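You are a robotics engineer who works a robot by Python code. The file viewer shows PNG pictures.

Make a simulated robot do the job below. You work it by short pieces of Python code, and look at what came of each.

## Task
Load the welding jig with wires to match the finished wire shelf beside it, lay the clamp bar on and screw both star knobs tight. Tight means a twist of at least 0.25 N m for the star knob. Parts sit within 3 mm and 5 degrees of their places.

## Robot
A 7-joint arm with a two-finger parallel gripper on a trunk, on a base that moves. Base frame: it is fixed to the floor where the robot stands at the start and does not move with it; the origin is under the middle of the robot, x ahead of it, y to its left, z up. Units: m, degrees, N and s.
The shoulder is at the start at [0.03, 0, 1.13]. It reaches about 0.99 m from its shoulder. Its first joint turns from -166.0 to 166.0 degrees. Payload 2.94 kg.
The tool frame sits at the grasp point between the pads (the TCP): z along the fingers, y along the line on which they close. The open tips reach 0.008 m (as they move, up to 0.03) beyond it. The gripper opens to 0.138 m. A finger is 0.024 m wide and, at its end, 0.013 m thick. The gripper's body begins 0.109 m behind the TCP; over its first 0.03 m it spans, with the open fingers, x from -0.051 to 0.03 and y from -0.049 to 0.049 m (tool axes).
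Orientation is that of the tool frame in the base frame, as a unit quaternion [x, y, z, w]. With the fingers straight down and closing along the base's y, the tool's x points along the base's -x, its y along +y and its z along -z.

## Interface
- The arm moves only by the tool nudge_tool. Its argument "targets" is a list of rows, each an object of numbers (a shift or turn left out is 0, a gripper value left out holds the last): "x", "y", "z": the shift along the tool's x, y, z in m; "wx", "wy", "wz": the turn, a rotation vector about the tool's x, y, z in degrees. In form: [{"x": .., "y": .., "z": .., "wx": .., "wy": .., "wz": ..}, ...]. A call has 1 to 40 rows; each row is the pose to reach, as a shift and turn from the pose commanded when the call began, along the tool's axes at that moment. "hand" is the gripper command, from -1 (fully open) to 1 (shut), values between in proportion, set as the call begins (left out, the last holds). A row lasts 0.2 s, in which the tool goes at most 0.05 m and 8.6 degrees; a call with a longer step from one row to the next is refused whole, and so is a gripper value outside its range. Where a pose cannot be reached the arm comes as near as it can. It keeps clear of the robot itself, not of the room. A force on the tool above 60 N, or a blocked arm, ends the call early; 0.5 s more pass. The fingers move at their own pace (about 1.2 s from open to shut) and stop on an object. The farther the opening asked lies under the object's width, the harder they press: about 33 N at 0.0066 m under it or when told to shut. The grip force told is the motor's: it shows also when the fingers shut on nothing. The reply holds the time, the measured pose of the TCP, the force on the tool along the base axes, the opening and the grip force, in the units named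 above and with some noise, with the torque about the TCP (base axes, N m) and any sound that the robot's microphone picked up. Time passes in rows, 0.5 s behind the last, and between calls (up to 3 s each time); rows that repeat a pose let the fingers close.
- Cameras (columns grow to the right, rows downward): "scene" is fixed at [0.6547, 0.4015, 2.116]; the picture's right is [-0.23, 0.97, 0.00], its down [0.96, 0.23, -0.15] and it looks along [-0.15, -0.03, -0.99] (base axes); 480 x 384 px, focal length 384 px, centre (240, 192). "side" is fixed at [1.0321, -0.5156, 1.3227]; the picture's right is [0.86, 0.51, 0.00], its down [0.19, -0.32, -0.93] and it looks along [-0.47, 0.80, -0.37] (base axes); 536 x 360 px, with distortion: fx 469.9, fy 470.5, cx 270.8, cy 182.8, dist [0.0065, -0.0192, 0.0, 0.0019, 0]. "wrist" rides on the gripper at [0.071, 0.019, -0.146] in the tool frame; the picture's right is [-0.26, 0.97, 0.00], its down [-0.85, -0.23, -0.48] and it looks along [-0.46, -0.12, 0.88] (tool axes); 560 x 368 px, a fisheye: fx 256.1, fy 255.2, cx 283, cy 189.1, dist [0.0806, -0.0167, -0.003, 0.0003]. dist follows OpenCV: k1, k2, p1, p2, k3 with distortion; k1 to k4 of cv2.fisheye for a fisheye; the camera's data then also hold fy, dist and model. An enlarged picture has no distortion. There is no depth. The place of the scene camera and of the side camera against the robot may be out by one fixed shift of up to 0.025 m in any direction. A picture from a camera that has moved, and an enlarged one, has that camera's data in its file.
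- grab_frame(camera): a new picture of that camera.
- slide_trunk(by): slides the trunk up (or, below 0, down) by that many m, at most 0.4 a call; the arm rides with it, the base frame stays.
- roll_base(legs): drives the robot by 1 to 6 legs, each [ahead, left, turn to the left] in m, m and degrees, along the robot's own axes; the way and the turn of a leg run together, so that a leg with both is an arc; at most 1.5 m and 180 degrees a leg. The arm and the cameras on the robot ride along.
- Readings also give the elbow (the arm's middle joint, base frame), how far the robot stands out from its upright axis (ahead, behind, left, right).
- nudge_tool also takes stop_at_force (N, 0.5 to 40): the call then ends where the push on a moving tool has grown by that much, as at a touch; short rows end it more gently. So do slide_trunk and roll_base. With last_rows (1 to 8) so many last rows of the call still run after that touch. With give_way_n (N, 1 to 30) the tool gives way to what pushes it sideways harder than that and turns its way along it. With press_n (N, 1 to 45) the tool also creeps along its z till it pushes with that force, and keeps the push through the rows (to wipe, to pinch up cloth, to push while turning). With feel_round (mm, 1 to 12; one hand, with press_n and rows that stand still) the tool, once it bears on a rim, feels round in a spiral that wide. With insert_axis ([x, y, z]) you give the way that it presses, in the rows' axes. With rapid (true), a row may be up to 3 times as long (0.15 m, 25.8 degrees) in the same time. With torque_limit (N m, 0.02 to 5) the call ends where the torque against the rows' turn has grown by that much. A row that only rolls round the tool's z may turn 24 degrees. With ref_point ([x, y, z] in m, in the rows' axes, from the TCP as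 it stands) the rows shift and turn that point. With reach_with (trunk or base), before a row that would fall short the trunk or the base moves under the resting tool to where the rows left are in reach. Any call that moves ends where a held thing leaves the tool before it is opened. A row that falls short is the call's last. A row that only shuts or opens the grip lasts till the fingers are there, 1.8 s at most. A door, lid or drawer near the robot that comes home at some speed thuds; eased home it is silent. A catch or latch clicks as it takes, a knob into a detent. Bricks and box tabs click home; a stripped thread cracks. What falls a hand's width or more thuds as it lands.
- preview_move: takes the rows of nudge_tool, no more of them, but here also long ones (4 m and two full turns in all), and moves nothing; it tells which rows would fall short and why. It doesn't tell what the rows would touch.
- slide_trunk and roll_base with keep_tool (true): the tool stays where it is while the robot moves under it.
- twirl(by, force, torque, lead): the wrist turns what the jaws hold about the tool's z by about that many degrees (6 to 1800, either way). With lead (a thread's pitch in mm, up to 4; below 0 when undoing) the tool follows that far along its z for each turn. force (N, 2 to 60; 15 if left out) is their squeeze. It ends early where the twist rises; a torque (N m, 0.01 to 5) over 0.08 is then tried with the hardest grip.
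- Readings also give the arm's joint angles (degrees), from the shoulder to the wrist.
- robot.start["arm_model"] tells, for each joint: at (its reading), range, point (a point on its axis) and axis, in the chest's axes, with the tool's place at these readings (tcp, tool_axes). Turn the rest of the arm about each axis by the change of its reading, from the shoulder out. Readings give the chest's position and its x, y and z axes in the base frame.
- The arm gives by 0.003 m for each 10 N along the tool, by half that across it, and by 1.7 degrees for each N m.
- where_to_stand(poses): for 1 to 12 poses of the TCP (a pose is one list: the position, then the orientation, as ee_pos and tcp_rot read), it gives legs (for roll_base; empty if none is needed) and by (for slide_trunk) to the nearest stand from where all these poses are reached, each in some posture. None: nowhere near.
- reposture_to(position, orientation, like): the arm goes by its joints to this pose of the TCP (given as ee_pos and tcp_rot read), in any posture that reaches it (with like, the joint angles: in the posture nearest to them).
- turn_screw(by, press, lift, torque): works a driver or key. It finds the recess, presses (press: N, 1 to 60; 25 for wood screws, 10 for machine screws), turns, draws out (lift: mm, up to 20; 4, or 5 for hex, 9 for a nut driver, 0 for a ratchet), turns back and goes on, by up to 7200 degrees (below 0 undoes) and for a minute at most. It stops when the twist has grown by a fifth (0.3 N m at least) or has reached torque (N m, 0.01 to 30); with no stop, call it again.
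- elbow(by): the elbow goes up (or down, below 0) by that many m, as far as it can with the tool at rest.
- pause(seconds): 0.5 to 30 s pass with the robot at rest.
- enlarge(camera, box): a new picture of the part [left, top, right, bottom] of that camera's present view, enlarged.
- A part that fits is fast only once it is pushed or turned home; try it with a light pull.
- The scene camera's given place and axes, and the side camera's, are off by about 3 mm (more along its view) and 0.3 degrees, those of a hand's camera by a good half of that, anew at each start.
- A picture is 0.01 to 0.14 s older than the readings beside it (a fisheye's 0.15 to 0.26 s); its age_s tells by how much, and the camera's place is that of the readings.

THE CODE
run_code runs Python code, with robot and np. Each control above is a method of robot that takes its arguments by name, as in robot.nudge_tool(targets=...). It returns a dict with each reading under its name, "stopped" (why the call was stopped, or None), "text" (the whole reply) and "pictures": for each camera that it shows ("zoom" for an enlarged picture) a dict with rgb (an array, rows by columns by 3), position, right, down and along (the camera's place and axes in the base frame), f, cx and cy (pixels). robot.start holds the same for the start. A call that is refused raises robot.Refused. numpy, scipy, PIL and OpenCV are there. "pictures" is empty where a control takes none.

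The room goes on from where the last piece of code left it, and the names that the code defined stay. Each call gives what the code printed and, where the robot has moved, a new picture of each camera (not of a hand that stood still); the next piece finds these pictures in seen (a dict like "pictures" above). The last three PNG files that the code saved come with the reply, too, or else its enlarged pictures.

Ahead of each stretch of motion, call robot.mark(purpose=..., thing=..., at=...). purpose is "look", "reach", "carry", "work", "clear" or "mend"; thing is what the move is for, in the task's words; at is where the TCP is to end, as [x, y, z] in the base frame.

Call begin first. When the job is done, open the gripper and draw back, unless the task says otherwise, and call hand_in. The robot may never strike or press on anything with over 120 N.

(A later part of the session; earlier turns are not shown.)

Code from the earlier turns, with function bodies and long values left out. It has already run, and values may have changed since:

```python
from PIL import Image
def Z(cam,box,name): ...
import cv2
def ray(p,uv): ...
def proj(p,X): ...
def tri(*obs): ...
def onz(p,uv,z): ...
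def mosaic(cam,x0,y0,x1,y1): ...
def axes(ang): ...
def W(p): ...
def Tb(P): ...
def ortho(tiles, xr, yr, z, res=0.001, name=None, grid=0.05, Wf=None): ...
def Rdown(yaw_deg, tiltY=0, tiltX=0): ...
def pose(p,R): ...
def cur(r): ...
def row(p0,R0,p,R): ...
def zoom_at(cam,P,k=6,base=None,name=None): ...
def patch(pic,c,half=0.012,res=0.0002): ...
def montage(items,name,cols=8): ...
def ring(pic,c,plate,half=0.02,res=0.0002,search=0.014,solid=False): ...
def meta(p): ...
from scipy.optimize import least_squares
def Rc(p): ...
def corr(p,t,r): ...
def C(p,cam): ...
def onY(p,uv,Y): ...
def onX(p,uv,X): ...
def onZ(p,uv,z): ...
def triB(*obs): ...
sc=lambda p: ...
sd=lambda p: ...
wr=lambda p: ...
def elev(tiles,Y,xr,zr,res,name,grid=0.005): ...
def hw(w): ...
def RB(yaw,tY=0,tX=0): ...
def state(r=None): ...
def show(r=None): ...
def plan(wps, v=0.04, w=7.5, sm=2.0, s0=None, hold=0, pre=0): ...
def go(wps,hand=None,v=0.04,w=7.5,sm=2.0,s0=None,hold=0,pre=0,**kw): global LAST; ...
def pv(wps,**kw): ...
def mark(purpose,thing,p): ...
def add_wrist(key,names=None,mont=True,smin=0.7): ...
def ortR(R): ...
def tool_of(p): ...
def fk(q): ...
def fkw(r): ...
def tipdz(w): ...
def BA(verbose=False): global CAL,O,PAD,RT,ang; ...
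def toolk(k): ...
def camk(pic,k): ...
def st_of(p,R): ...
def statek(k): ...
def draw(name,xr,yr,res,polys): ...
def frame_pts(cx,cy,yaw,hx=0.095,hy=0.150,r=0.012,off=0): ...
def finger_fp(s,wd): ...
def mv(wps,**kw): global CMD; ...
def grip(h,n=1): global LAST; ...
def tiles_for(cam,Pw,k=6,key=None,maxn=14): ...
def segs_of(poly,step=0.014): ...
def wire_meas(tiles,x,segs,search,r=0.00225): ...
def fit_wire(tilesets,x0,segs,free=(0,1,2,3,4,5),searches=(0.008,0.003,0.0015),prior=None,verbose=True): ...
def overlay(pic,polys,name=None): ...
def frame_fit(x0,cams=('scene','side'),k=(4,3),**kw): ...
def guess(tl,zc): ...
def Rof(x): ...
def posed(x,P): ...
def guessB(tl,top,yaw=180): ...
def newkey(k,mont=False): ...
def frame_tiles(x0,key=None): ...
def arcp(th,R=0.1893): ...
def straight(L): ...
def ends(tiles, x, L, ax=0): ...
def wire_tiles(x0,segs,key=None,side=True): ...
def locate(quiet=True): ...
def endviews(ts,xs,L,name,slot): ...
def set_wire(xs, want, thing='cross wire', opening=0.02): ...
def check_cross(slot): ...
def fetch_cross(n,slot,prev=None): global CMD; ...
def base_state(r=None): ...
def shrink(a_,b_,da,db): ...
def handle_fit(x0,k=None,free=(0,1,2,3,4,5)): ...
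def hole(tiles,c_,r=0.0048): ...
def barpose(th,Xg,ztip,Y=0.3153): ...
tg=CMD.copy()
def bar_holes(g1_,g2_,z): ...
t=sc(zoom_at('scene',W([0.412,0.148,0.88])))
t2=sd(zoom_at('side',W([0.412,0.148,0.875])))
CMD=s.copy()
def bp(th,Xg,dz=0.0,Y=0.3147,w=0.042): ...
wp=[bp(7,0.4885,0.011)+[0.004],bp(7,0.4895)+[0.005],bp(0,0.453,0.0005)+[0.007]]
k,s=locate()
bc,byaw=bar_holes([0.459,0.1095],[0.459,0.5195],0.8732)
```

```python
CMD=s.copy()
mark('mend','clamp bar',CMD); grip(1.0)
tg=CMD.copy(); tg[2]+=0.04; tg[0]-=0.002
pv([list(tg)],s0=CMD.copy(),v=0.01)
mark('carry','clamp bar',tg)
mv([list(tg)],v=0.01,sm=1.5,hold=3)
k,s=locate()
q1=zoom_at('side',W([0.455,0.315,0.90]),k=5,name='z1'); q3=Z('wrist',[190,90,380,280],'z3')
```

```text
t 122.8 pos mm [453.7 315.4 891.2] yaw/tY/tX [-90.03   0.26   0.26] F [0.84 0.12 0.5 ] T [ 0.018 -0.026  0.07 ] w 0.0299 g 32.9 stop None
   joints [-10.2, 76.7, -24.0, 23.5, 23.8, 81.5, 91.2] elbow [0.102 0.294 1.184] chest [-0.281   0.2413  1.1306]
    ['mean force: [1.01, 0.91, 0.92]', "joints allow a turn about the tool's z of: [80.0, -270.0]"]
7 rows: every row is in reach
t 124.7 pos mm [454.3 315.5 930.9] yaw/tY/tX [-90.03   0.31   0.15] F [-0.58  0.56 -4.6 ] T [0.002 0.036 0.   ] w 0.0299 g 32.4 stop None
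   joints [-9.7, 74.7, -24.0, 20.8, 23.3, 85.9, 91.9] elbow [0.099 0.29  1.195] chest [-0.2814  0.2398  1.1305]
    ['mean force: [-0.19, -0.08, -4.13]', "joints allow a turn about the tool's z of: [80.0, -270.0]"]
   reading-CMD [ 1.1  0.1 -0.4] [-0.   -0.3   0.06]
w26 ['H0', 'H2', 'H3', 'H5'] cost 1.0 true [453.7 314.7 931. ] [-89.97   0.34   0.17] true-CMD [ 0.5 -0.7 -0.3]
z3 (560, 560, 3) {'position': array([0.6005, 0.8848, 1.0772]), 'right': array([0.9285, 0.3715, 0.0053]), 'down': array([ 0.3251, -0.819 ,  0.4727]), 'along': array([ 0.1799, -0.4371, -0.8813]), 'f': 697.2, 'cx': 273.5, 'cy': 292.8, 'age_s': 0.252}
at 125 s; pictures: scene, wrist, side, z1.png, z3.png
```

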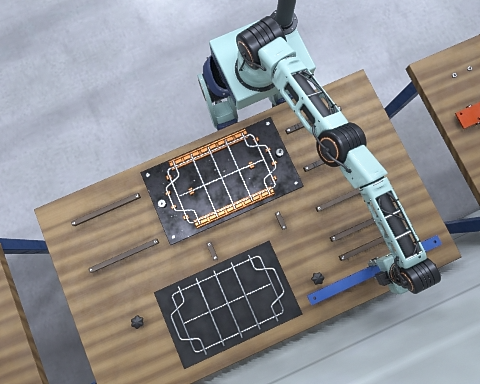

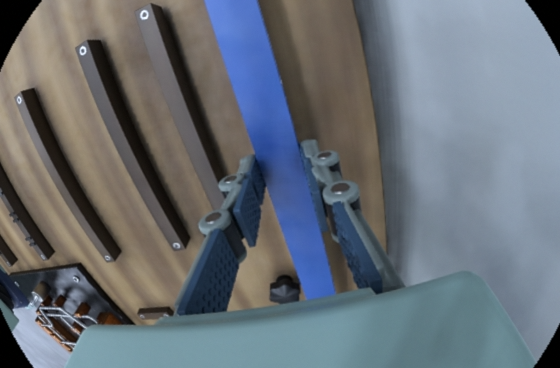

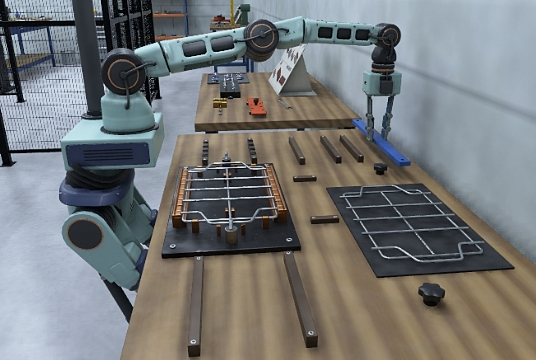

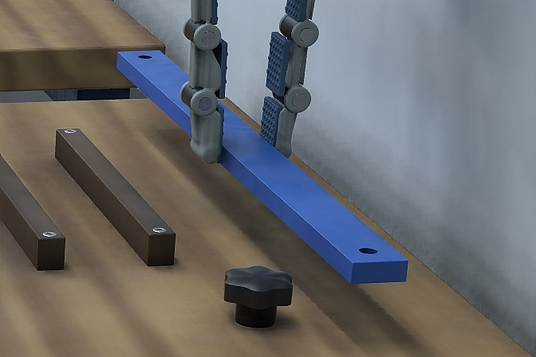

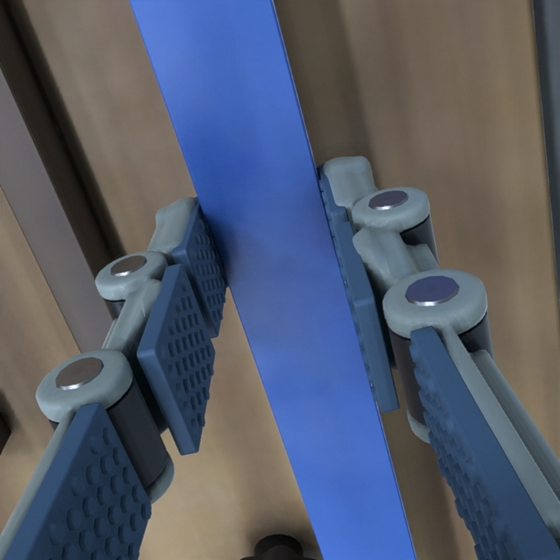

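```python
def hole2(pic,c_,half=0.009,halfY=None,thr=0.6):
    hy=halfY or half
    im=ortho(pic,(c_[0]-half,c_[0]+half-1e-9),(c_[1]-hy,c_[1]+hy-1e-9),c_[2],0.0001); f_=im.astype(float)
    bl=f_[...,2]-f_[...,0]; ref=np.percentile(bl,70)
    m=((bl<ref*thr)).astype(np.uint8); m=cv2.morphologyEx(m,cv2.MORPH_CLOSE,np.ones((5,5),np.uint8))
    n_,lab,stt,cen=cv2.connectedComponentsWithStats(m)
    ok=[i for i in range(1,n_) if stt[i,0]>0 and stt[i,1]>0 and stt[i,0]+stt[i,2]<m.shape[1] and stt[i,1]+stt[i,3]<m.shape[0]] or list(range(1,n_))
    i=max(ok,key=lambda i:stt[i,4]); cnt=max(cv2.findContours((lab==i).astype(np.uint8),cv2.RETR_EXTERNAL,cv2.CHAIN_APPROX_NONE)[0],key=len)
    (cx_,cy_),(a_,b_),an=cv2.fitEllipse(cv2.convexHull(cnt)) if len(cv2.convexHull(cnt))>5 else ((cen[i][0],cen[i][1]),(0,0),0)
    im=im.copy(); cv2.ellipse(im,((cx_,cy_),(a_,b_),an),(255,0,0),1)
    return np.array([c_[0]+half-cy_*0.0001,c_[1]+hy-cx_*0.0001,c_[2]]),(a_*0.1,b_*0.1),im
def bar_pose(c_,name='o1'):
    H=[]; its=[]
    for sy in(-1,1):
        p=np.array(c_,float)+[0,sy*0.205,0]; A=sc(zoom_at('scene',W(p))); B=sd(zoom_at('side',W(p)))
        pa,da,ia=hole2(A,p,0.012); pb,db,ib=hole2(B,pa,0.012,0.022)
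        X,e=tri((A,proj(A,W(pa))[0]),(B,proj(B,W(pb))[0])); z=Tb(X)[2]; X=onZ(A,proj(A,W(pa))[0],z)
        print('hole',np.round(X*1000,2),e,np.round(da,1),np.round(db,1)); H.append(X); its+=[(ia,'scene'),(ib,'side')]
    montage(its,name,2); v=H[1]-H[0]
    out=np.r_[(H[0]+H[1])/2,np.degrees(np.arctan2(-v[0],v[1])),np.degrees(np.arcsin(v[2]/0.41))]; print('bar',np.round(out[:3]*1000,2),'yaw,pitch',np.round(out[3:],2),'len',np.linalg.norm(v)); return out
B=bar_pose([0.4537,0.3145,0.913]); CMD=s.copy(); offB=CMD[:3]-B[:3]; print(offB)
```

```text
hole [454.46 109.02 912.68] [np.float64(0.3), np.float64(0.3)] [9.6 9.6] [7.9 8. ]
hole [452.78 519.02 912.26] [np.float64(0.1), np.float64(0.1)] [9.5 9.7] [7.8 8.1]
bar [453.62 314.02 912.47] yaw,pitch [ 0.23 -0.06] len 0.4099969038008344
[0.0001 0.0007 0.0185]
at 125 s; pictures: o1.png
```

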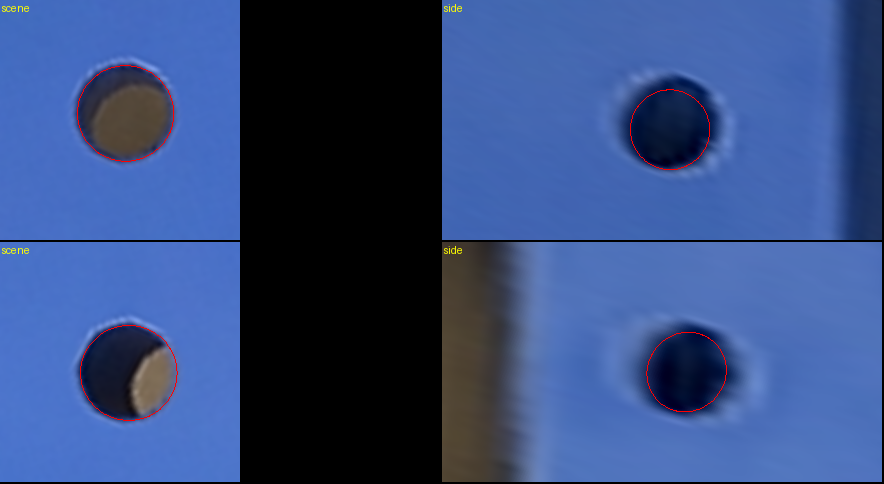

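```python
def disc(pic,c_,r,half=0.018,res=0.0001):
    im=ortho(pic,(c_[0]-half,c_[0]+half-1e-9),(c_[1]-half,c_[1]+half-1e-9),c_[2],res); g_=cv2.GaussianBlur(im[...,2].astype(np.float32),(0,0),2)
    from scipy.ndimage import map_coordinates as mc
    a_=np.linspace(0,2*np.pi,90,endpoint=False); cc=np.array([half/res,half/res])
    for it in range(3):
        rr=np.arange(r-0.002,r+0.002,res)/res; P=[]
        for t in a_:
            pr=mc(g_,[cc[0]+rr*np.sin(t),cc[1]+rr*np.cos(t)],order=1); j=np.argmin(np.diff(pr)); P.append(cc+(rr[j]+.5)*np.array([np.sin(t),np.cos(t)]))
        P=np.array(P); s_=least_squares(lambda q:np.linalg.norm(P-q[:2],axis=1)-q[2],[*cc,r/res],loss='cauchy',f_scale=1.5); cc=s_.x[:2]
    im=im.copy(); cv2.circle(im,(int(round(cc[1])),int(round(cc[0]))),int(round(s_.x[2])),(255,0,0),1)
    return np.array([c_[0]+half-cc[0]*res,c_[1]+half-cc[1]*res,c_[2]]),s_.x[2]*res*2000,im
its=[]; ST={}
for sy in(-1,1):
    A=sc(zoom_at('scene',W([0,sy*0.205,0.91]))); Bc=sd(zoom_at('side',W([0,sy*0.205,0.91])))
    p,d,im=disc(A,[0,sy*0.205,0.9015],0.012); its.append((im,'post')); print('post',p*1000,d)
    p2,d2,im=disc(A,[0,sy*0.205,0.922],0.003); its.append((im,'stud')); print('stud',p2*1000,d2); ST[sy]=p
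    its.append((elev(Bc,sy*0.205,(-0.018,0.018),(0.892,0.928),0.0001,None),'side'))
montage(its,'o2',3)
ori=[CMD[3]-B[3],CMD[4]-0.2,CMD[5]]
wp=[[CMD[0]-0.06,CMD[1]-0.03,0.965,*ori],[offB[0],offB[1],0.967,*ori],[offB[0],offB[1],0.938+offB[2],*ori,0.012]]
pv(wp,s0=CMD.copy(),v=0.032)
mark('carry','clamp bar',[0,0,0.932]); mv(wp,v=0.032,sm=2.5,hold=1)
B=bar_pose([0,0,0.938])
```

```text
post [   0.0598 -204.9312  901.5   ] 23.397078398268015
stud [   0.0769 -205.1276  922.    ] 6.199942793164772
post [  0.0351 204.8502 901.5   ] 23.27283715474475
stud [  0.0814 204.9584 922.    ] 6.1356855521138005
21 rows: every row is in reach
t 129.4 pos mm [ -1.2  -0.2 959.3] yaw/tY/tX [-89.87  -0.1    0.2 ] F [-0.62 -0.16 -4.5 ] T [-0.006 -0.008  0.   ] w 0.0299 g 32.4 stop None
   joints [8.6, 12.8, -38.8, 130.3, 12.3, 40.5, 34.3] elbow [-0.152  0.202  1.478] chest [-0.2817  0.2397  1.1305]
    ["joints allow a turn about the tool's z of: [190.0, -220.0]"]
   reading-CMD [-1.3 -0.9  2.8] [ 0.33 -0.24  0.04]
hole [  -0.74 -205.54  940.37] [np.float64(0.1), np.float64(0.1)] [9.2 9.8] [9.  9.3]
hole [ -2.52 204.23 939.81] [np.float64(0.0), np.float64(0.0)] [9.3 9.8] [9.  9.1]
bar [ -1.63  -0.65 940.09] yaw,pitch [ 0.25 -0.08] len 0.409774718622987
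at 129 s; pictures: scene, wrist, side, o2.png, o1.png
```

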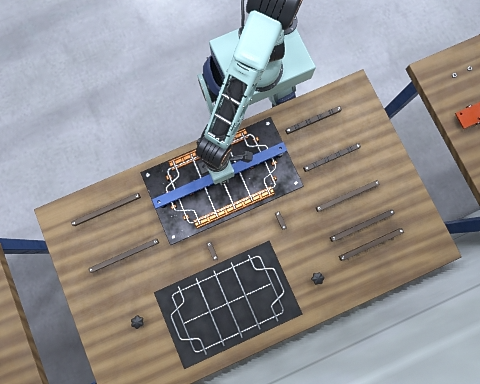

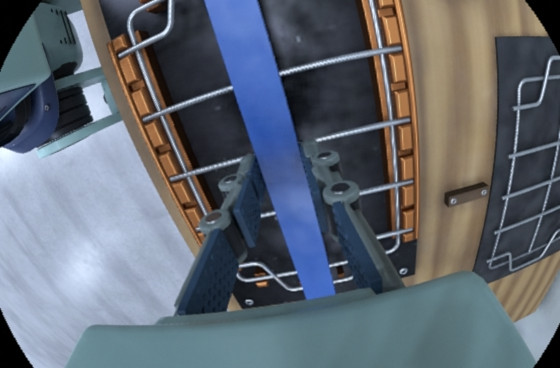

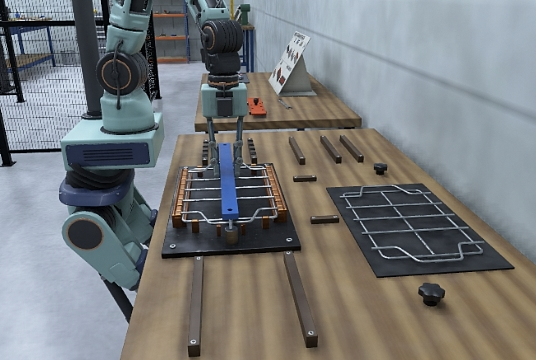

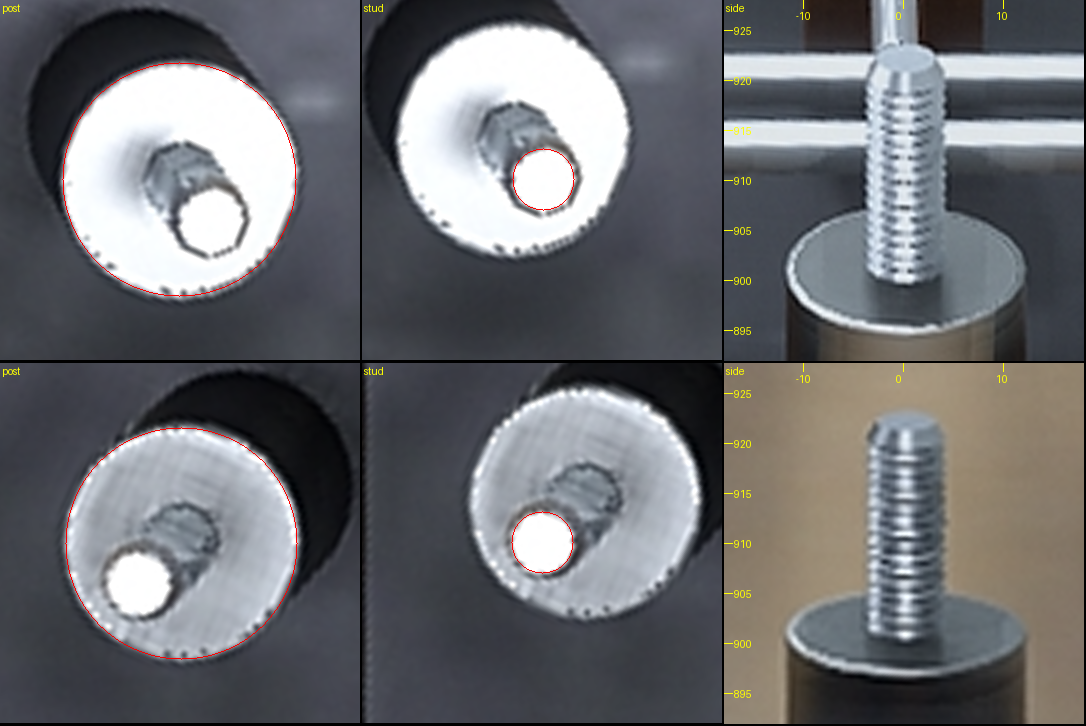

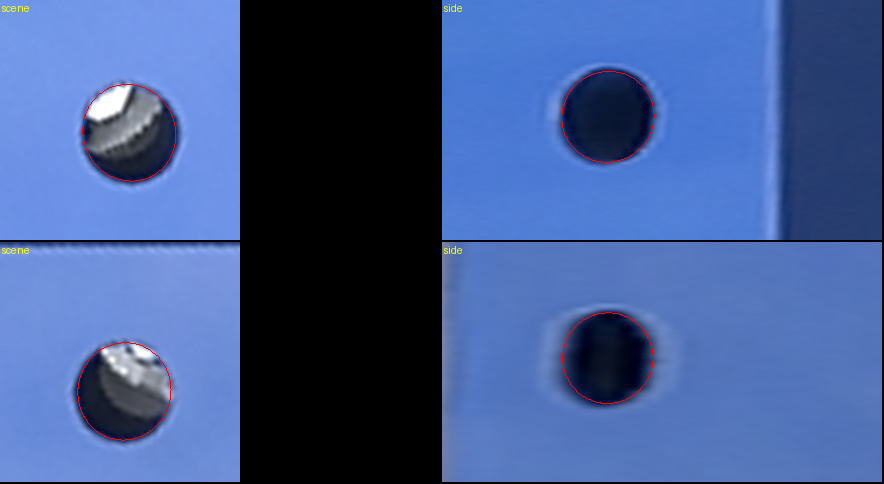

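```python
tg=CMD.copy(); tg[:3]+=np.array([0.0001,0,0.9357])-B[:3]; tg[3]-=B[3]
mark('carry','clamp bar',[0,0,0.932]); mv([list(tg)],v=0.003,sm=1.0,hold=1)
B=bar_pose([0,0,0.9357])
```

```text
t 130.4 pos mm [ -0.6   1.1 953.5] yaw/tY/tX [-90.54  -0.15   0.05] F [ 0.44  0.42 -4.  ] T [ 0.01 -0.02  0.02] w 0.0299 g 32.7 stop None
   joints [8.8, 13.5, -38.5, 130.3, 13.2, 39.9, 34.3] elbow [-0.145  0.201  1.473] chest [-0.2815  0.2396  1.1305]
    ["joints allow a turn about the tool's z of: [190.0, -220.0]"]
   reading-CMD [-2.4 -0.3  1.4] [-0.09 -0.29 -0.12]
hole [  -0.66 -204.9   936.02] [np.float64(0.2), np.float64(0.2)] [9.2 9.9] [9.  9.2]
hole [  1.18 204.9  935.78] [np.float64(0.1), np.float64(0.1)] [9.3 9.7] [8.8 9. ]
bar [  0.26   0.   935.9 ] yaw,pitch [-0.26 -0.03] len 0.40979798104759846
at 130 s; pictures: scene, wrist, side, o1.png
```

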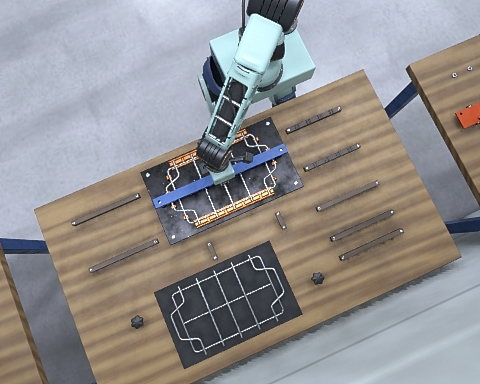

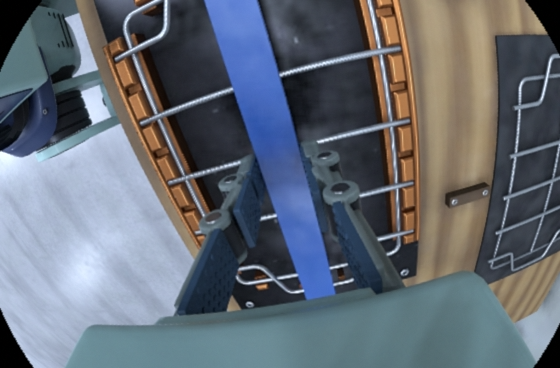

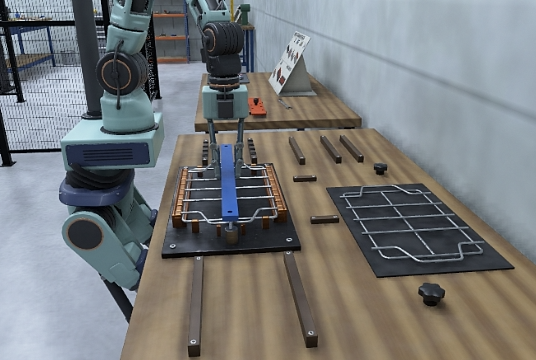

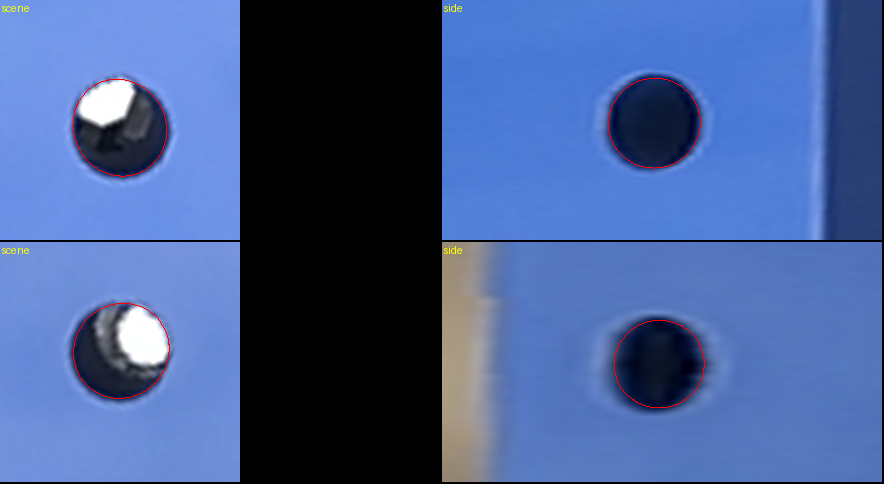

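```python
t1=CMD.copy(); t1[0]-=0.0002; t1[3]+=0.12; t1[2]-=0.006
t2=t1.copy(); t2[2]=CMD[2]-(B[2]-0.9128)
mark('carry','clamp bar',t2); mv([[*t1,0.002],[*t2,0.004]],sm=1.0,stop_at_force=5.0)
q1=zoom_at('side',W([0,-0.205,0.91]),name='z1'); q2=zoom_at('side',W([0,0.205,0.91]),name='z2')
print(onY(sd(q1),(268,178),-0.222))
_=elev(sd(q1),-0.222,(-0.03,0.03),(0.89,0.935),0.0001,'o1')
```

```text
t 132.5 pos mm [ -0.7   1.2 931.7] yaw/tY/tX [-90.54  -0.1    0.21] F [ 0.18 -0.26 -3.3 ] T [ 0.186 -0.003  0.13 ] w 0.0299 g 32.9 stop None
   joints [11.1, 17.0, -36.4, 131.3, 17.1, 36.3, 30.7] elbow [-0.124  0.198  1.465] chest [-0.2817  0.2397  1.1305]
    ["joints allow a turn about the tool's z of: [180.0, -280.0]"]
   reading-CMD [-2.3 -0.2  2.7] [-0.21 -0.24  0.04]
[ 0.0133 -0.222   0.9059]
at 132 s; pictures: scene, wrist, side, z1.png, z2.png, o1.png
```

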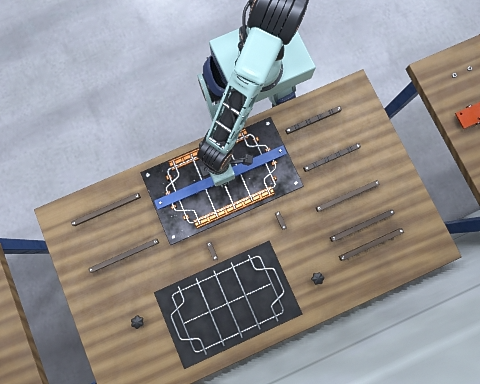

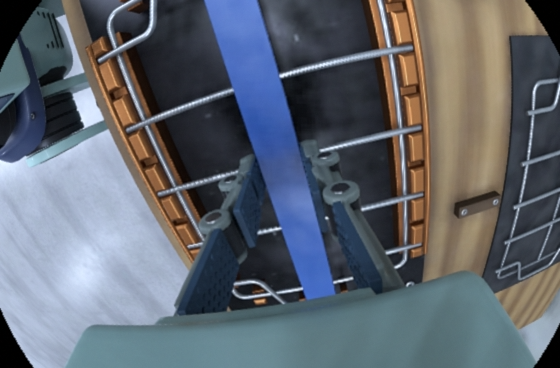

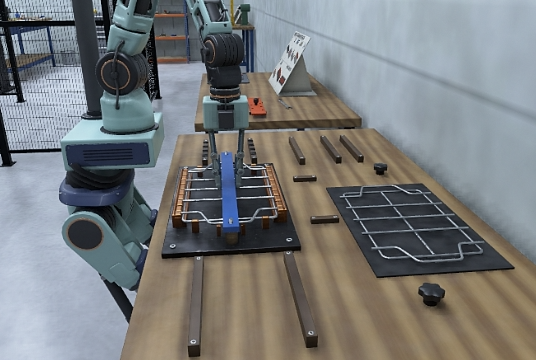

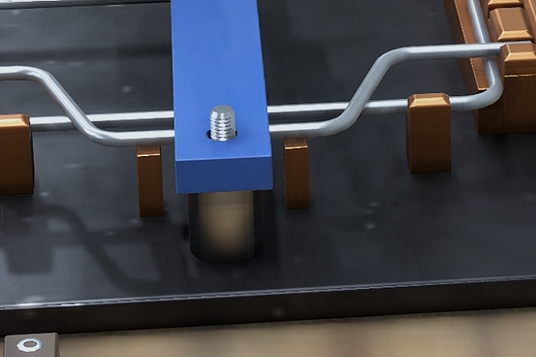

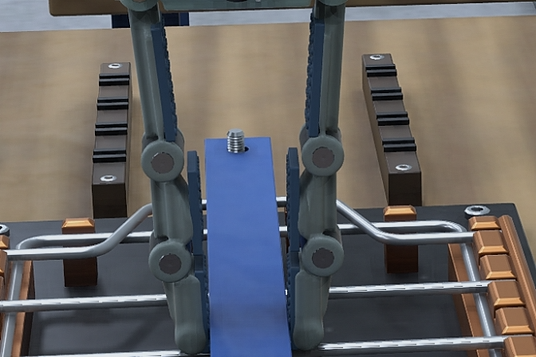

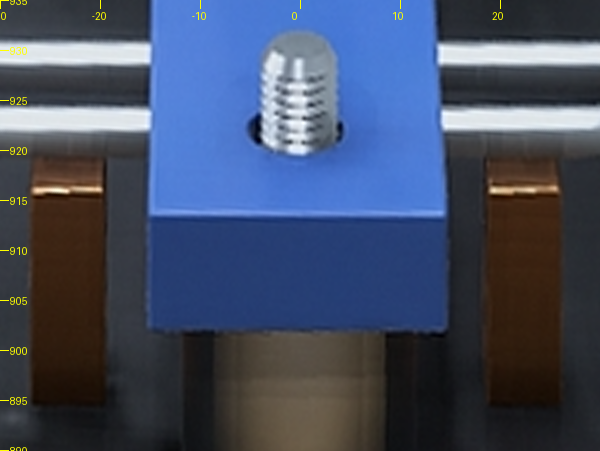

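```python
def knob_fit(pic,c_,z=0.885,name=None):
    half=0.028; res=0.0001
    im=ortho(pic,(c_[0]-half,c_[0]+half-1e-9),(c_[1]-half,c_[1]+half-1e-9),z,res); f_=cv2.GaussianBlur(im.astype(np.float32),(0,0),2); g_=f_[...,0]-f_[...,2]
    from scipy.ndimage import map_coordinates as mc
    a_=np.linspace(0,2*np.pi,180,endpoint=False); rr=np.arange(0.012,0.025,res); P=[]
    for t in a_:
        pr=mc(g_,[(half-rr*np.cos(t))/res,(half-rr*np.sin(t))/res],order=1); j=np.argmax(np.diff(pr)); P.append((rr[j]+res/2)*np.array([np.cos(t),np.sin(t)]))
    P=np.array(P); cam=Tb(pic['position'])[:2]-np.array(c_[:2]); cam/=np.linalg.norm(cam)
    sel=(P@cam)/np.linalg.norm(P,axis=1)<0.25     # the side away from the camera shows the top edge
    def model(q,t): return q[2]+q[3]*np.cos(6*(t-q[4]))
    def f(q):
        d=P[sel]-q[:2]; return (np.linalg.norm(d,axis=1)-model(q,np.arctan2(d[:,1],d[:,0])))/0.0002
    best=min((least_squares(f,[0,0,0.0182,0.0018,ph],loss='soft_l1',x_scale=[1e-3]*4+[0.1]) for ph in np.radians([0,20,40])),key=lambda s_:s_.cost); q=best.x
    if q[3]<0: q[3]*=-1; q[4]+=np.pi/6
    im=im.copy(); pts=np.array([[(half-(q[1]+model(q,t)*np.sin(t)))/res,(half-(q[0]+model(q,t)*np.cos(t)))/res] for t in a_]).astype(np.int32); cv2.polylines(im,[pts],True,(255,0,0),1)
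    print('knob',np.round((np.array(c_[:2])+q[:2])*1000,2),'r',np.round(q[2:4]*1000,2),'lobe',round(np.degrees(q[4])%60,1))
    return np.array(c_[:2])+q[:2],np.degrees(q[4])%60,im
K1,ph1,i1=knob_fit(sc(zoom_at('scene',W([0.4105,0.147,0.885]))),[0.4105,0.147])
K2,ph2,i2=knob_fit(sc(zoom_at('scene',W([0.308,-0.414,0.885]))),[0.308,-0.414])
montage([(i1,'k1'),(i2,'k2')],'o2',2)
mark('clear','clamp bar',CMD); grip(hw(0.052))
k,s=locate(); CMD=s.copy()
ZK=0.901; yk=ph1
wp=[[CMD[0],CMD[1],0.962,CMD[3],0,0,0.02],[K1[0],K1[1],0.965,yk],[K1[0],K1[1],0.922,yk,0,0,0.02]]
pv(wp,s0=CMD.copy())
mark('reach','star knob',[*K1,ZK]); mv(wp,hold=1)
k,s=locate()
q3=Z('wrist',[200,100,370,270],'z3')
xr,yr=(K1[0]-0.04,K1[0]+0.04),(K1[1]-0.04,K1[1]+0.04)
_=ortho(camk(q3,k),xr,yr,0.885,0.000125,'o1',0.01)
tt=np.linspace(0,2*np.pi,120); draw('o1',xr,yr,0.000125,[(K1+(0.0182+0.0018*np.cos(6*(tt-np.radians(ph1))))[:,None]*np.c_[np.cos(tt),np.sin(tt)],(255,0,0))])
```

```text
knob [410.93 147.78] r [17.96  1.83] lobe 12.1
knob [ 304.9  -414.12] r [17.95  1.84] lobe 41.3
t 133.1 pos mm [ -0.5   1.  931.9] yaw/tY/tX [-90.54   0.05   0.15] F [ 0.86 -0.52  0.2 ] T [ 0.032 -0.024 -0.03 ] w 0.0515 g 0.5 stop None
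   joints [11.1, 17.0, -36.4, 131.2, 17.1, 36.3, 30.7] elbow [-0.124  0.198  1.465] chest [-0.2819  0.2398  1.1305]
    ['mean force: [-0.28, 0.09, -1.4]', "joints allow a turn about the tool's z of: [180.0, -280.0]"]
w27 ['S2', 'S3'] cost 0.4 true [  1.4   0.1 931.3] [-90.44  -0.01   0.19] true-CMD [-0.3 -1.3  2.3]
20 rows: every row is in reach
t 137.3 pos mm [409.6 150.  921.4] yaw/tY/tX [12.13 -0.16 -0.2 ] F [-0.26  0.32  0.5 ] T [-0.01  0.02  0.02] w 0.0515 g 0.0 stop None
   joints [5.1, 59.5, -7.2, 51.4, 6.4, 69.6, -22.7] elbow [0.074 0.21  1.283] chest [-0.282   0.2398  1.1309]
    ["joints allow a turn about the tool's z of: [210.0, -160.0]"]
   reading-CMD [-1.4  2.3 -0.6] [ 0.04 -0.16 -0.2 ]
w28 ['H1', 'H3'] cost 3.0 true [409.2 151.3 923.5] [12.18 -0.31 -0.13] true-CMD [-1.7  3.5  1.5]
z3 (560, 560, 3) {'position': array([0.6302, 0.6164, 1.0678]), 'right': array([-0.5595,  0.8288, -0.0038]), 'down': array([0.7296, 0.4947, 0.4721]), 'along': array([ 0.3931,  0.2614, -0.8816]), 'f': 791.5, 'cx': 272.8, 'cy': 294.2, 'age_s': 0.248}
at 137 s; pictures: scene, wrist, side, o2.png, z3.png, o1.png
```

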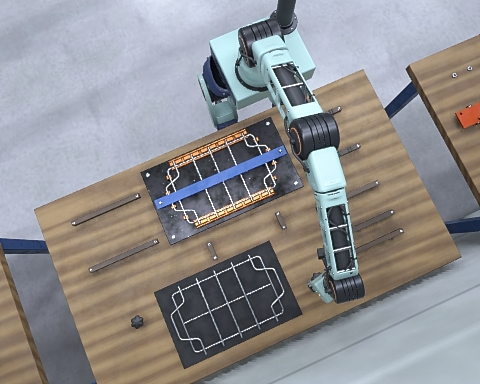

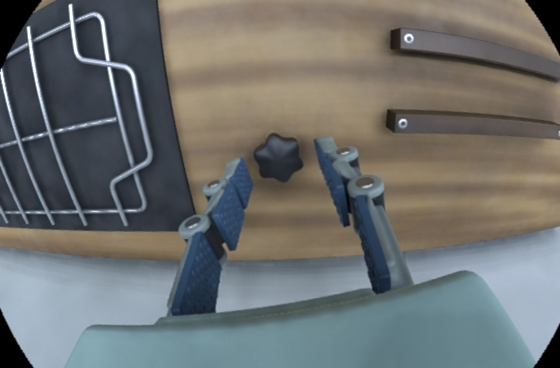

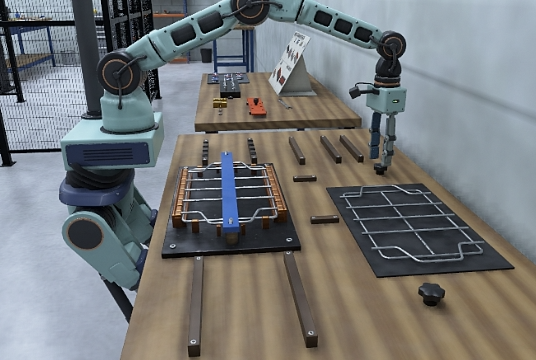

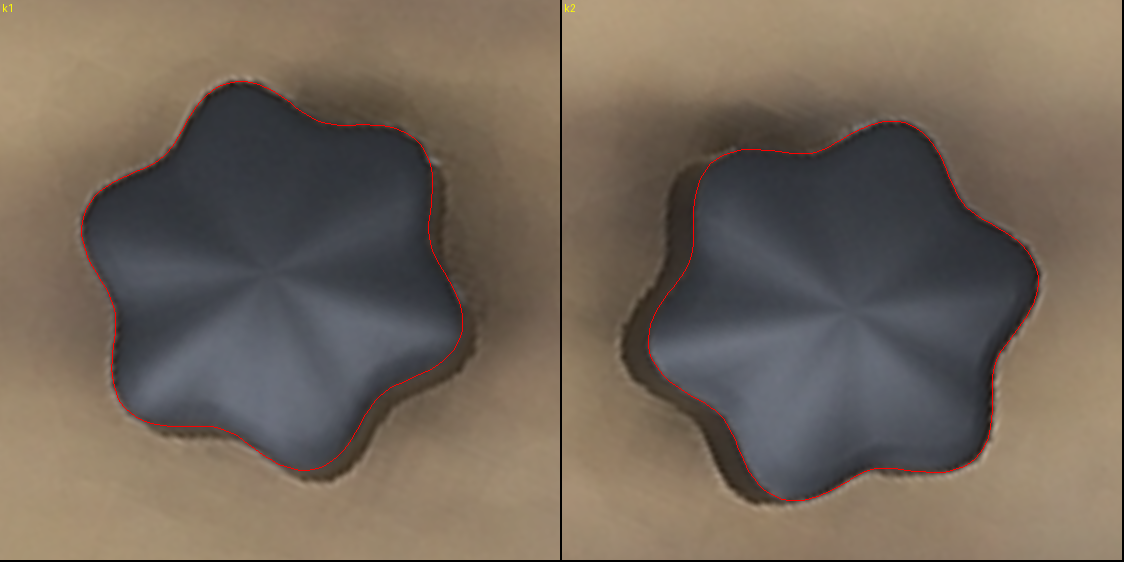

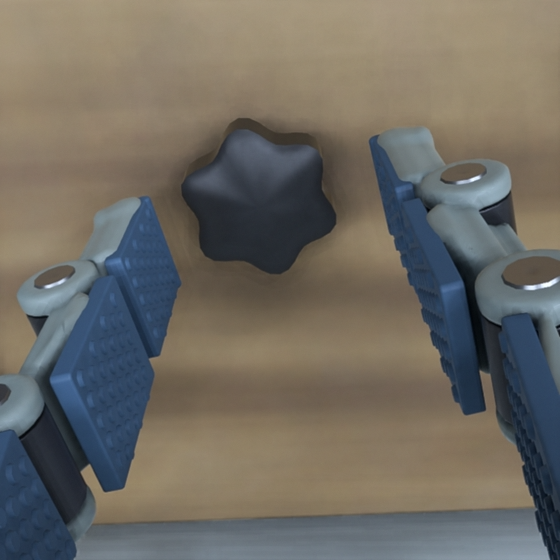

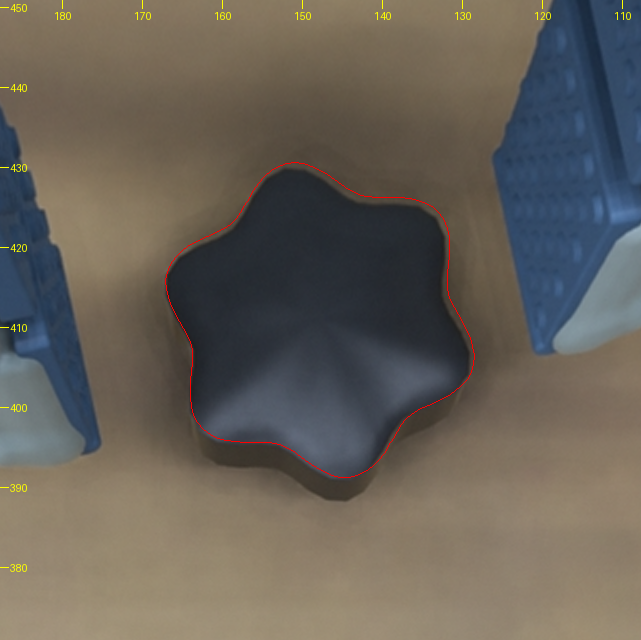

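```python
CMD=s.copy()
mark('reach','star knob',[*K1,ZK])
mv([[K1[0]-0.0002,K1[1],0.914,yk,0,0,0.006],[K1[0]-0.0002,K1[1],ZK,yk,0,0,0.008]],sm=1.2)
grip(1.0)
k,s=locate(); qk=Z('wrist',[215,115,355,255],'z3'); kk1=k
HB=s[2]-0.8612; print('hub below TCP',HB)
CMD=s.copy()
wp=[[CMD[0]-0.005,CMD[1],0.96,yk,0,0,0.025],[0.0,0.205,0.99,130],[0.0,0.205,0.922+0.004+HB,130,0,0,0.012]]
pv(wp,s0=CMD.copy())
mark('carry','star knob',[0,0.205,0.96]); mv(wp,hold=1)
k,s=locate()
q1=zoom_at('side',W([0,0.205,0.93]),name='z1'); q2=Z('wrist',[215,100,355,240],'z2')
_=elev(sd(q1),0.205,(-0.03,0.03),(0.905,0.96),0.0001,'o1')
```

```text
t 138.7 pos mm [410.3 144.1 899. ] yaw/tY/tX [12.13 -0.16 -0.2 ] F [-0.06  0.42 -0.5 ] T [ 0.032 -0.024 -0.01 ] w 0.0515 g 0.1 stop None
   joints [5.6, 61.6, -7.0, 50.9, 6.4, 67.9, -23.0] elbow [0.081 0.207 1.275] chest [-0.2817  0.2398  1.1309]
    ["joints allow a turn about the tool's z of: [210.0, -160.0]"]
   reading-CMD [-0.4 -3.7 -2. ] [ 0.04 -0.16 -0.2 ]
t 139.5 pos mm [410.5 144.7 899.2] yaw/tY/tX [12.13  0.26 -0.41] F [ 0.4 -0.3 -0.4] T [ 0.008 -0.006  0.   ] w 0.0388 g 33.3 stop None
   joints [5.4, 61.0, -7.1, 52.2, 6.4, 66.8, -23.0] elbow [0.077 0.207 1.276] chest [-0.2819  0.2398  1.1309]
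    ['mean force: [0.1, -0.14, -0.28]', "joints allow a turn about the tool's z of: [210.0, -160.0]"]
w29 ['H1', 'H3'] cost 1.1 true [411.  146.2 899.9] [12.14  0.34 -0.4 ] true-CMD [ 0.3 -1.6 -1.1]
z3 (560, 560, 3) {'position': array([0.6321, 0.6153, 1.0464]), 'right': array([-0.5583,  0.8295, -0.0065]), 'down': array([0.7252, 0.4919, 0.4818]), 'along': array([ 0.4029,  0.2643, -0.8763]), 'f': 980.6, 'cx': 271.6, 'cy': 296.9, 'age_s': 0.225}
hub below TCP 0.03873427707323651
23 rows: every row is in reach
t 144.9 pos mm [ -0.1 202.4 962.9] yaw/tY/tX [129.74  -0.17   0.16] F [-0.28 -0.54  0.4 ] T [-0.032 -0.026 -0.02 ] w 0.0388 g 33.5 stop None
   joints [11.6, -2.9, 2.5, 145.6, 0.4, 37.6, -138.7] elbow [-0.234  0.237  1.49 ] chest [-0.2809  0.2394  1.1308]
    ["joints allow a turn about the tool's z of: [310.0, -30.0]"]
   reading-CMD [-0.1 -2.6 -1.8] [-0.26 -0.17  0.16]
w30 ['P-1+1', 'P+1+1', 'W0', 'W1', 'W3', 'H2', 'H4', 'H5'] cost 1.7 true [ -0.5 204.1 964. ] [129.82  -0.3    0.04] true-CMD [-0.5 -0.9 -0.7]
z2 (560, 560, 3) {'position': array([0.3981, 0.4192, 1.1094]), 'right': array([-0.4767, -0.879 ,  0.0028]), 'down': array([-0.7713,  0.4199,  0.4783]), 'along': array([-0.4217,  0.2259, -0.8782]), 'f': 972.4, 'cx': 271.7, 'cy': 358.7, 'age_s': 0.242}
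at 145 s; pictures: scene, wrist, side, z1.png, z2.png, o1.png
```

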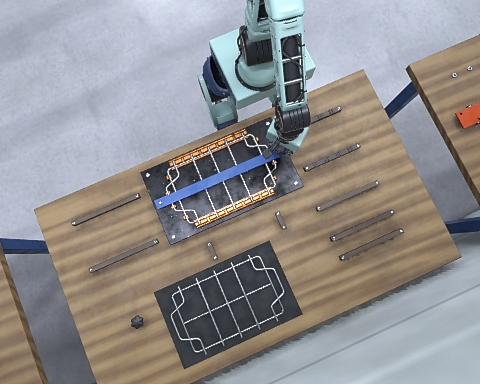

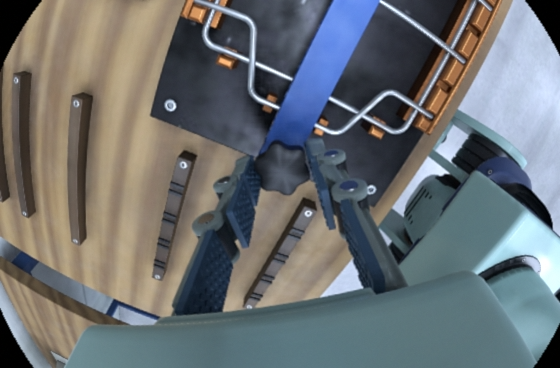

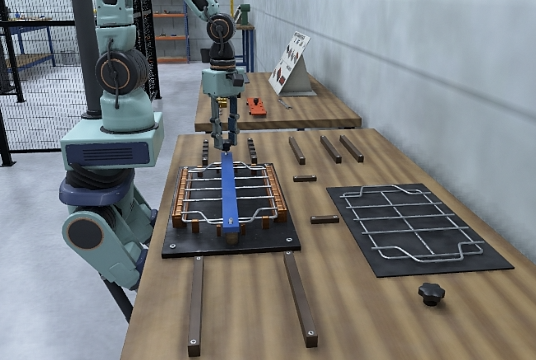

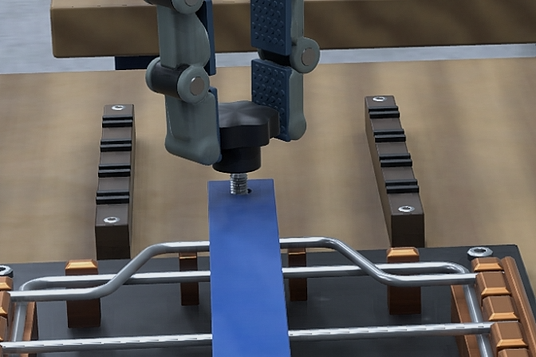

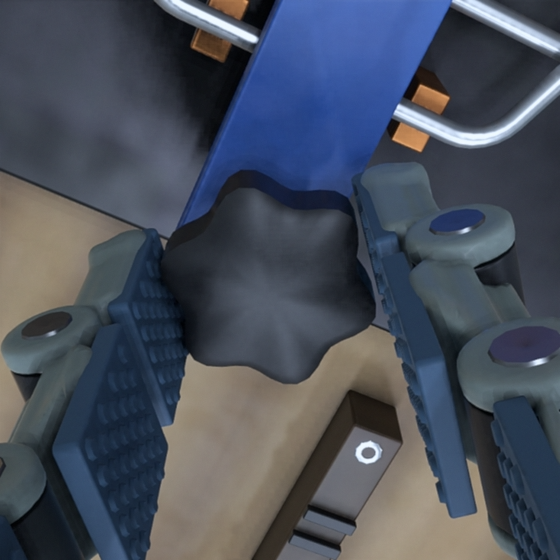

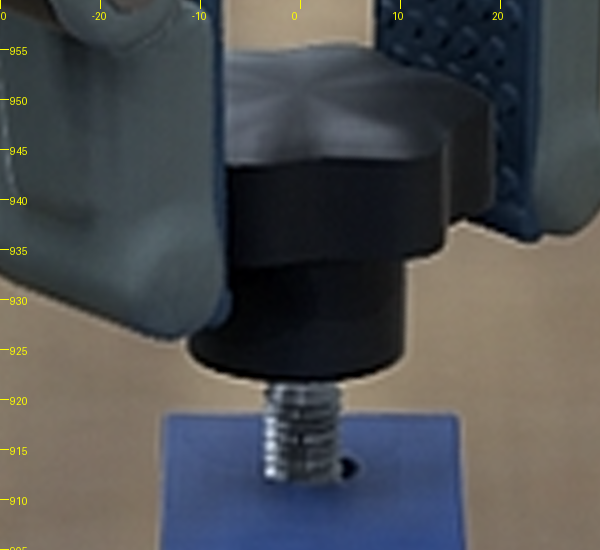

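```python
def knob_overlay(pic,k,c_,z,ph,name):
    xr,yr=(c_[0]-0.035,c_[0]+0.035),(c_[1]-0.035,c_[1]+0.035)
    im=ortho(camk(pic,k),xr,yr,z,0.0001); im=np.clip(255*(im/255.)**0.6,0,255).astype(np.uint8); Image.fromarray(im).save(name+'.png')
    tt=np.linspace(0,2*np.pi,120); draw(name,xr,yr,0.0001,[(np.array(c_[:2])+(0.0178+0.0018*np.cos(6*(tt-np.radians(ph))))[:,None]*np.c_[np.cos(tt),np.sin(tt)],(255,0,0)),([[c_[0]-.002,c_[1]],[c_[0]+.002,c_[1]]],(255,0,0)),([[c_[0],c_[1]-.002],[c_[0],c_[1]+.002]],(255,0,0))])
knob_overlay(q2,k,[0,0.205],s[2]-HB+0.024,s[3],'o1')
xr,yr=(-0.05,0.05),(0.13,0.24)
_=ortho(camk(q2,k),xr,yr,0.9135,0.00015,'o2',0.01)
```

```text
at 145 s; pictures: o1.png, o2.png
```

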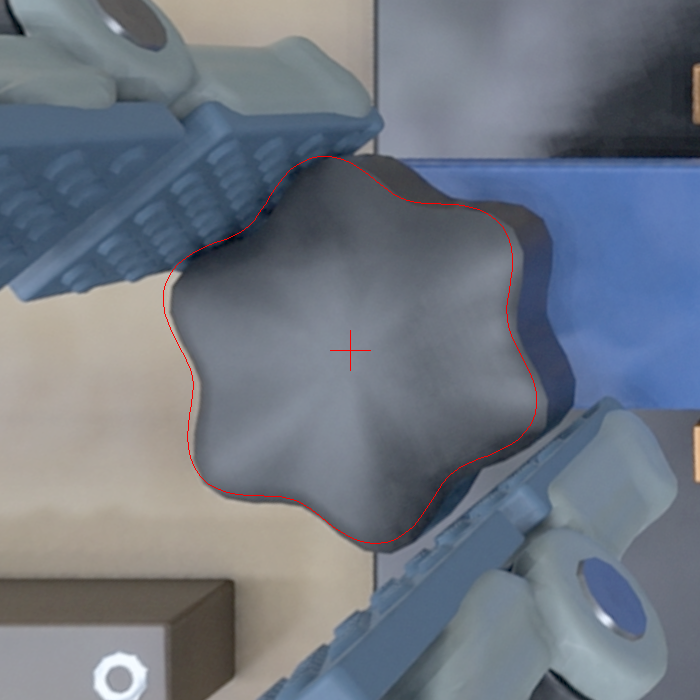

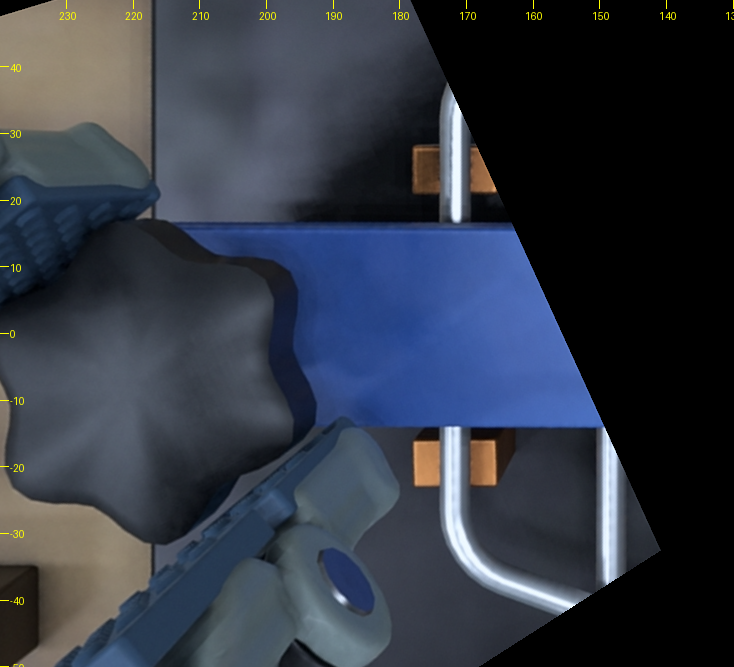

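```python
CMD=s.copy()
t1=np.array([0.0001,0.205,s[2]-0.0015,s[3],0,0]); t2=t1.copy(); t2[2]=0.9135+HB+0.001
mark('carry','star knob',t2); mv([[*t1,0.001],[*t2,0.0015]],sm=0.8,stop_at_force=3.0)
k,s=locate(); print('hub bottom',s[2]-HB)
q1=zoom_at('side',W([0,0.205,0.93]),name='z1')
_=elev(sd(q1),0.205,(-0.03,0.03),(0.905,0.96),0.0001,'o1')
```

```text
t 147.0 pos mm [ -1.2 204.6 956. ] yaw/tY/tX [130.09   0.32   0.33] F [ 2.31 -1.75 -0.2 ] T [-0.016 -0.038 -0.01 ] w 0.0388 g 33.1 stop stopped in row 8: the force on the tool changed by as much as was asked; the commanded pose now lies on the row's line, as far along as the tool got
   joints [11.5, -2.2, 2.5, 146.5, 0.7, 35.4, -139.3] elbow [-0.233  0.237  1.492] chest [-0.2807  0.2393  1.1308]
    ["joints allow a turn about the tool's z of: [310.0, -30.0]", "stopped in row 8: the force on the tool changed by as much as was asked; the commanded pose now lies on the row's line, as far along as the tool got"]
STOPPED; CMD must be re-estimated
   reading-CMD [-1.3 -0.4  2.8] [0.27 0.32 0.33]
w31 ['P-1+1', 'P+1+1', 'W0', 'W1', 'W3', 'H2', 'H4', 'H5'] cost 1.8 true [ -0.1 205.  956.6] [130.17   0.25   0.19] true-CMD [-0.2 -0.   3.3]
hub bottom 0.917836896126537
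at 147 s; pictures: scene, wrist, side, z1.png, o1.png
```

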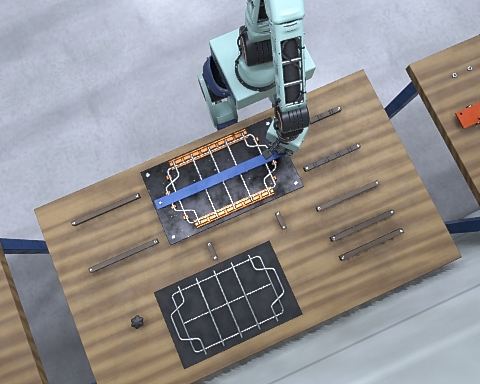

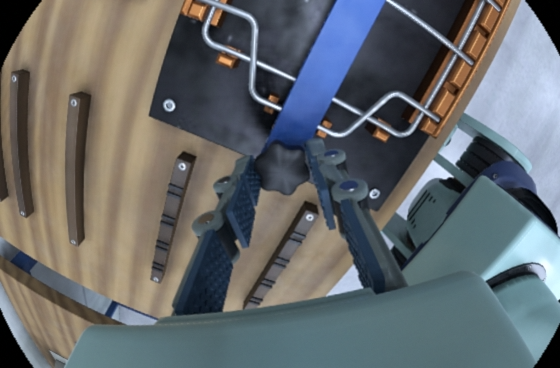

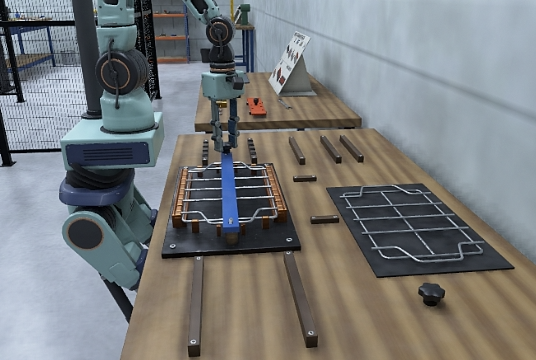

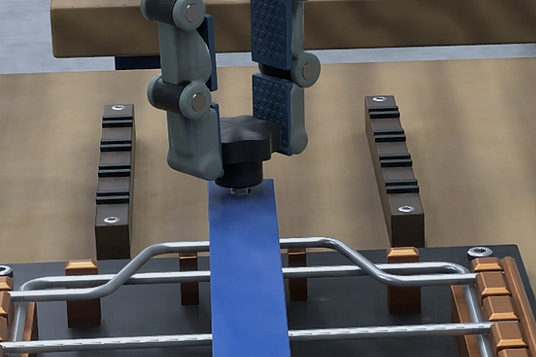

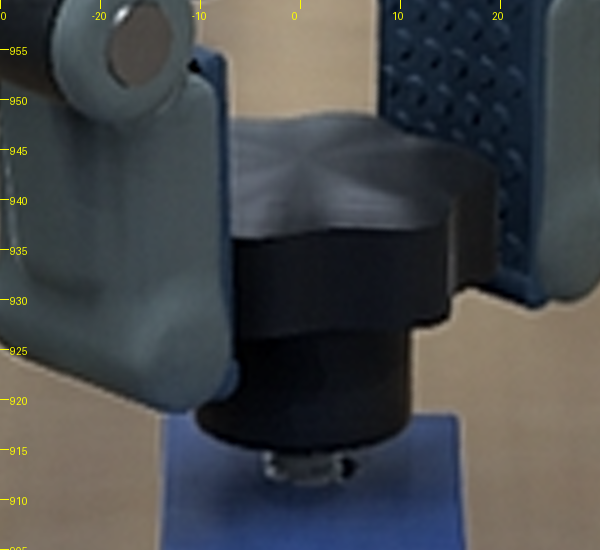

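```python
CMD=s.copy()
print(robot.preview_move(targets=[dict(z=0.0005*i,wz=24.0*i) for i in range(1,13)])['text'])
mark('work','star knob',[0,0.205,0.952])
rows=[dict(wz=float(a_)) for a_ in [8,24,44,66,88,110,132,154,176,198,220,242,262,278,286]]
LAST=robot.nudge_tool(targets=rows,press_n=4,torque_limit=0.3); show()
CMD[3]-=286
k,s=locate(); print('hub bottom',s[2]-HB)
q1=zoom_at('side',W([0,0.205,0.93]),name='z1')
_=elev(sd(q1),0.205,(-0.03,0.03),(0.905,0.96),0.0001,'o1')
```

```text
every row is in reach
t 150.5 pos mm [ -0.3 204.3 956.4] yaw/tY/tX [-156.13    0.15    0.33] F [ 2.61 -2.85  3.3 ] T [-0.048  0.036  0.05 ] w 0.0388 g 33.0 stop None
   joints [17.7, -1.8, 8.8, 146.4, 1.0, 35.4, 146.8] elbow [-0.23   0.24   1.495] chest [-0.2809  0.2392  1.1308]
    ["joints allow a turn about the tool's z of: [20.0, -320.0]"]
w32 [] cost 0.0 true [ -0.  204.9 956.1] [-155.99    0.16    0.37] true-CMD [ 0.1 -0.  -0.4]
hub bottom 0.9173941118127941
at 151 s; pictures: scene, wrist, side, z1.png, o1.png
```

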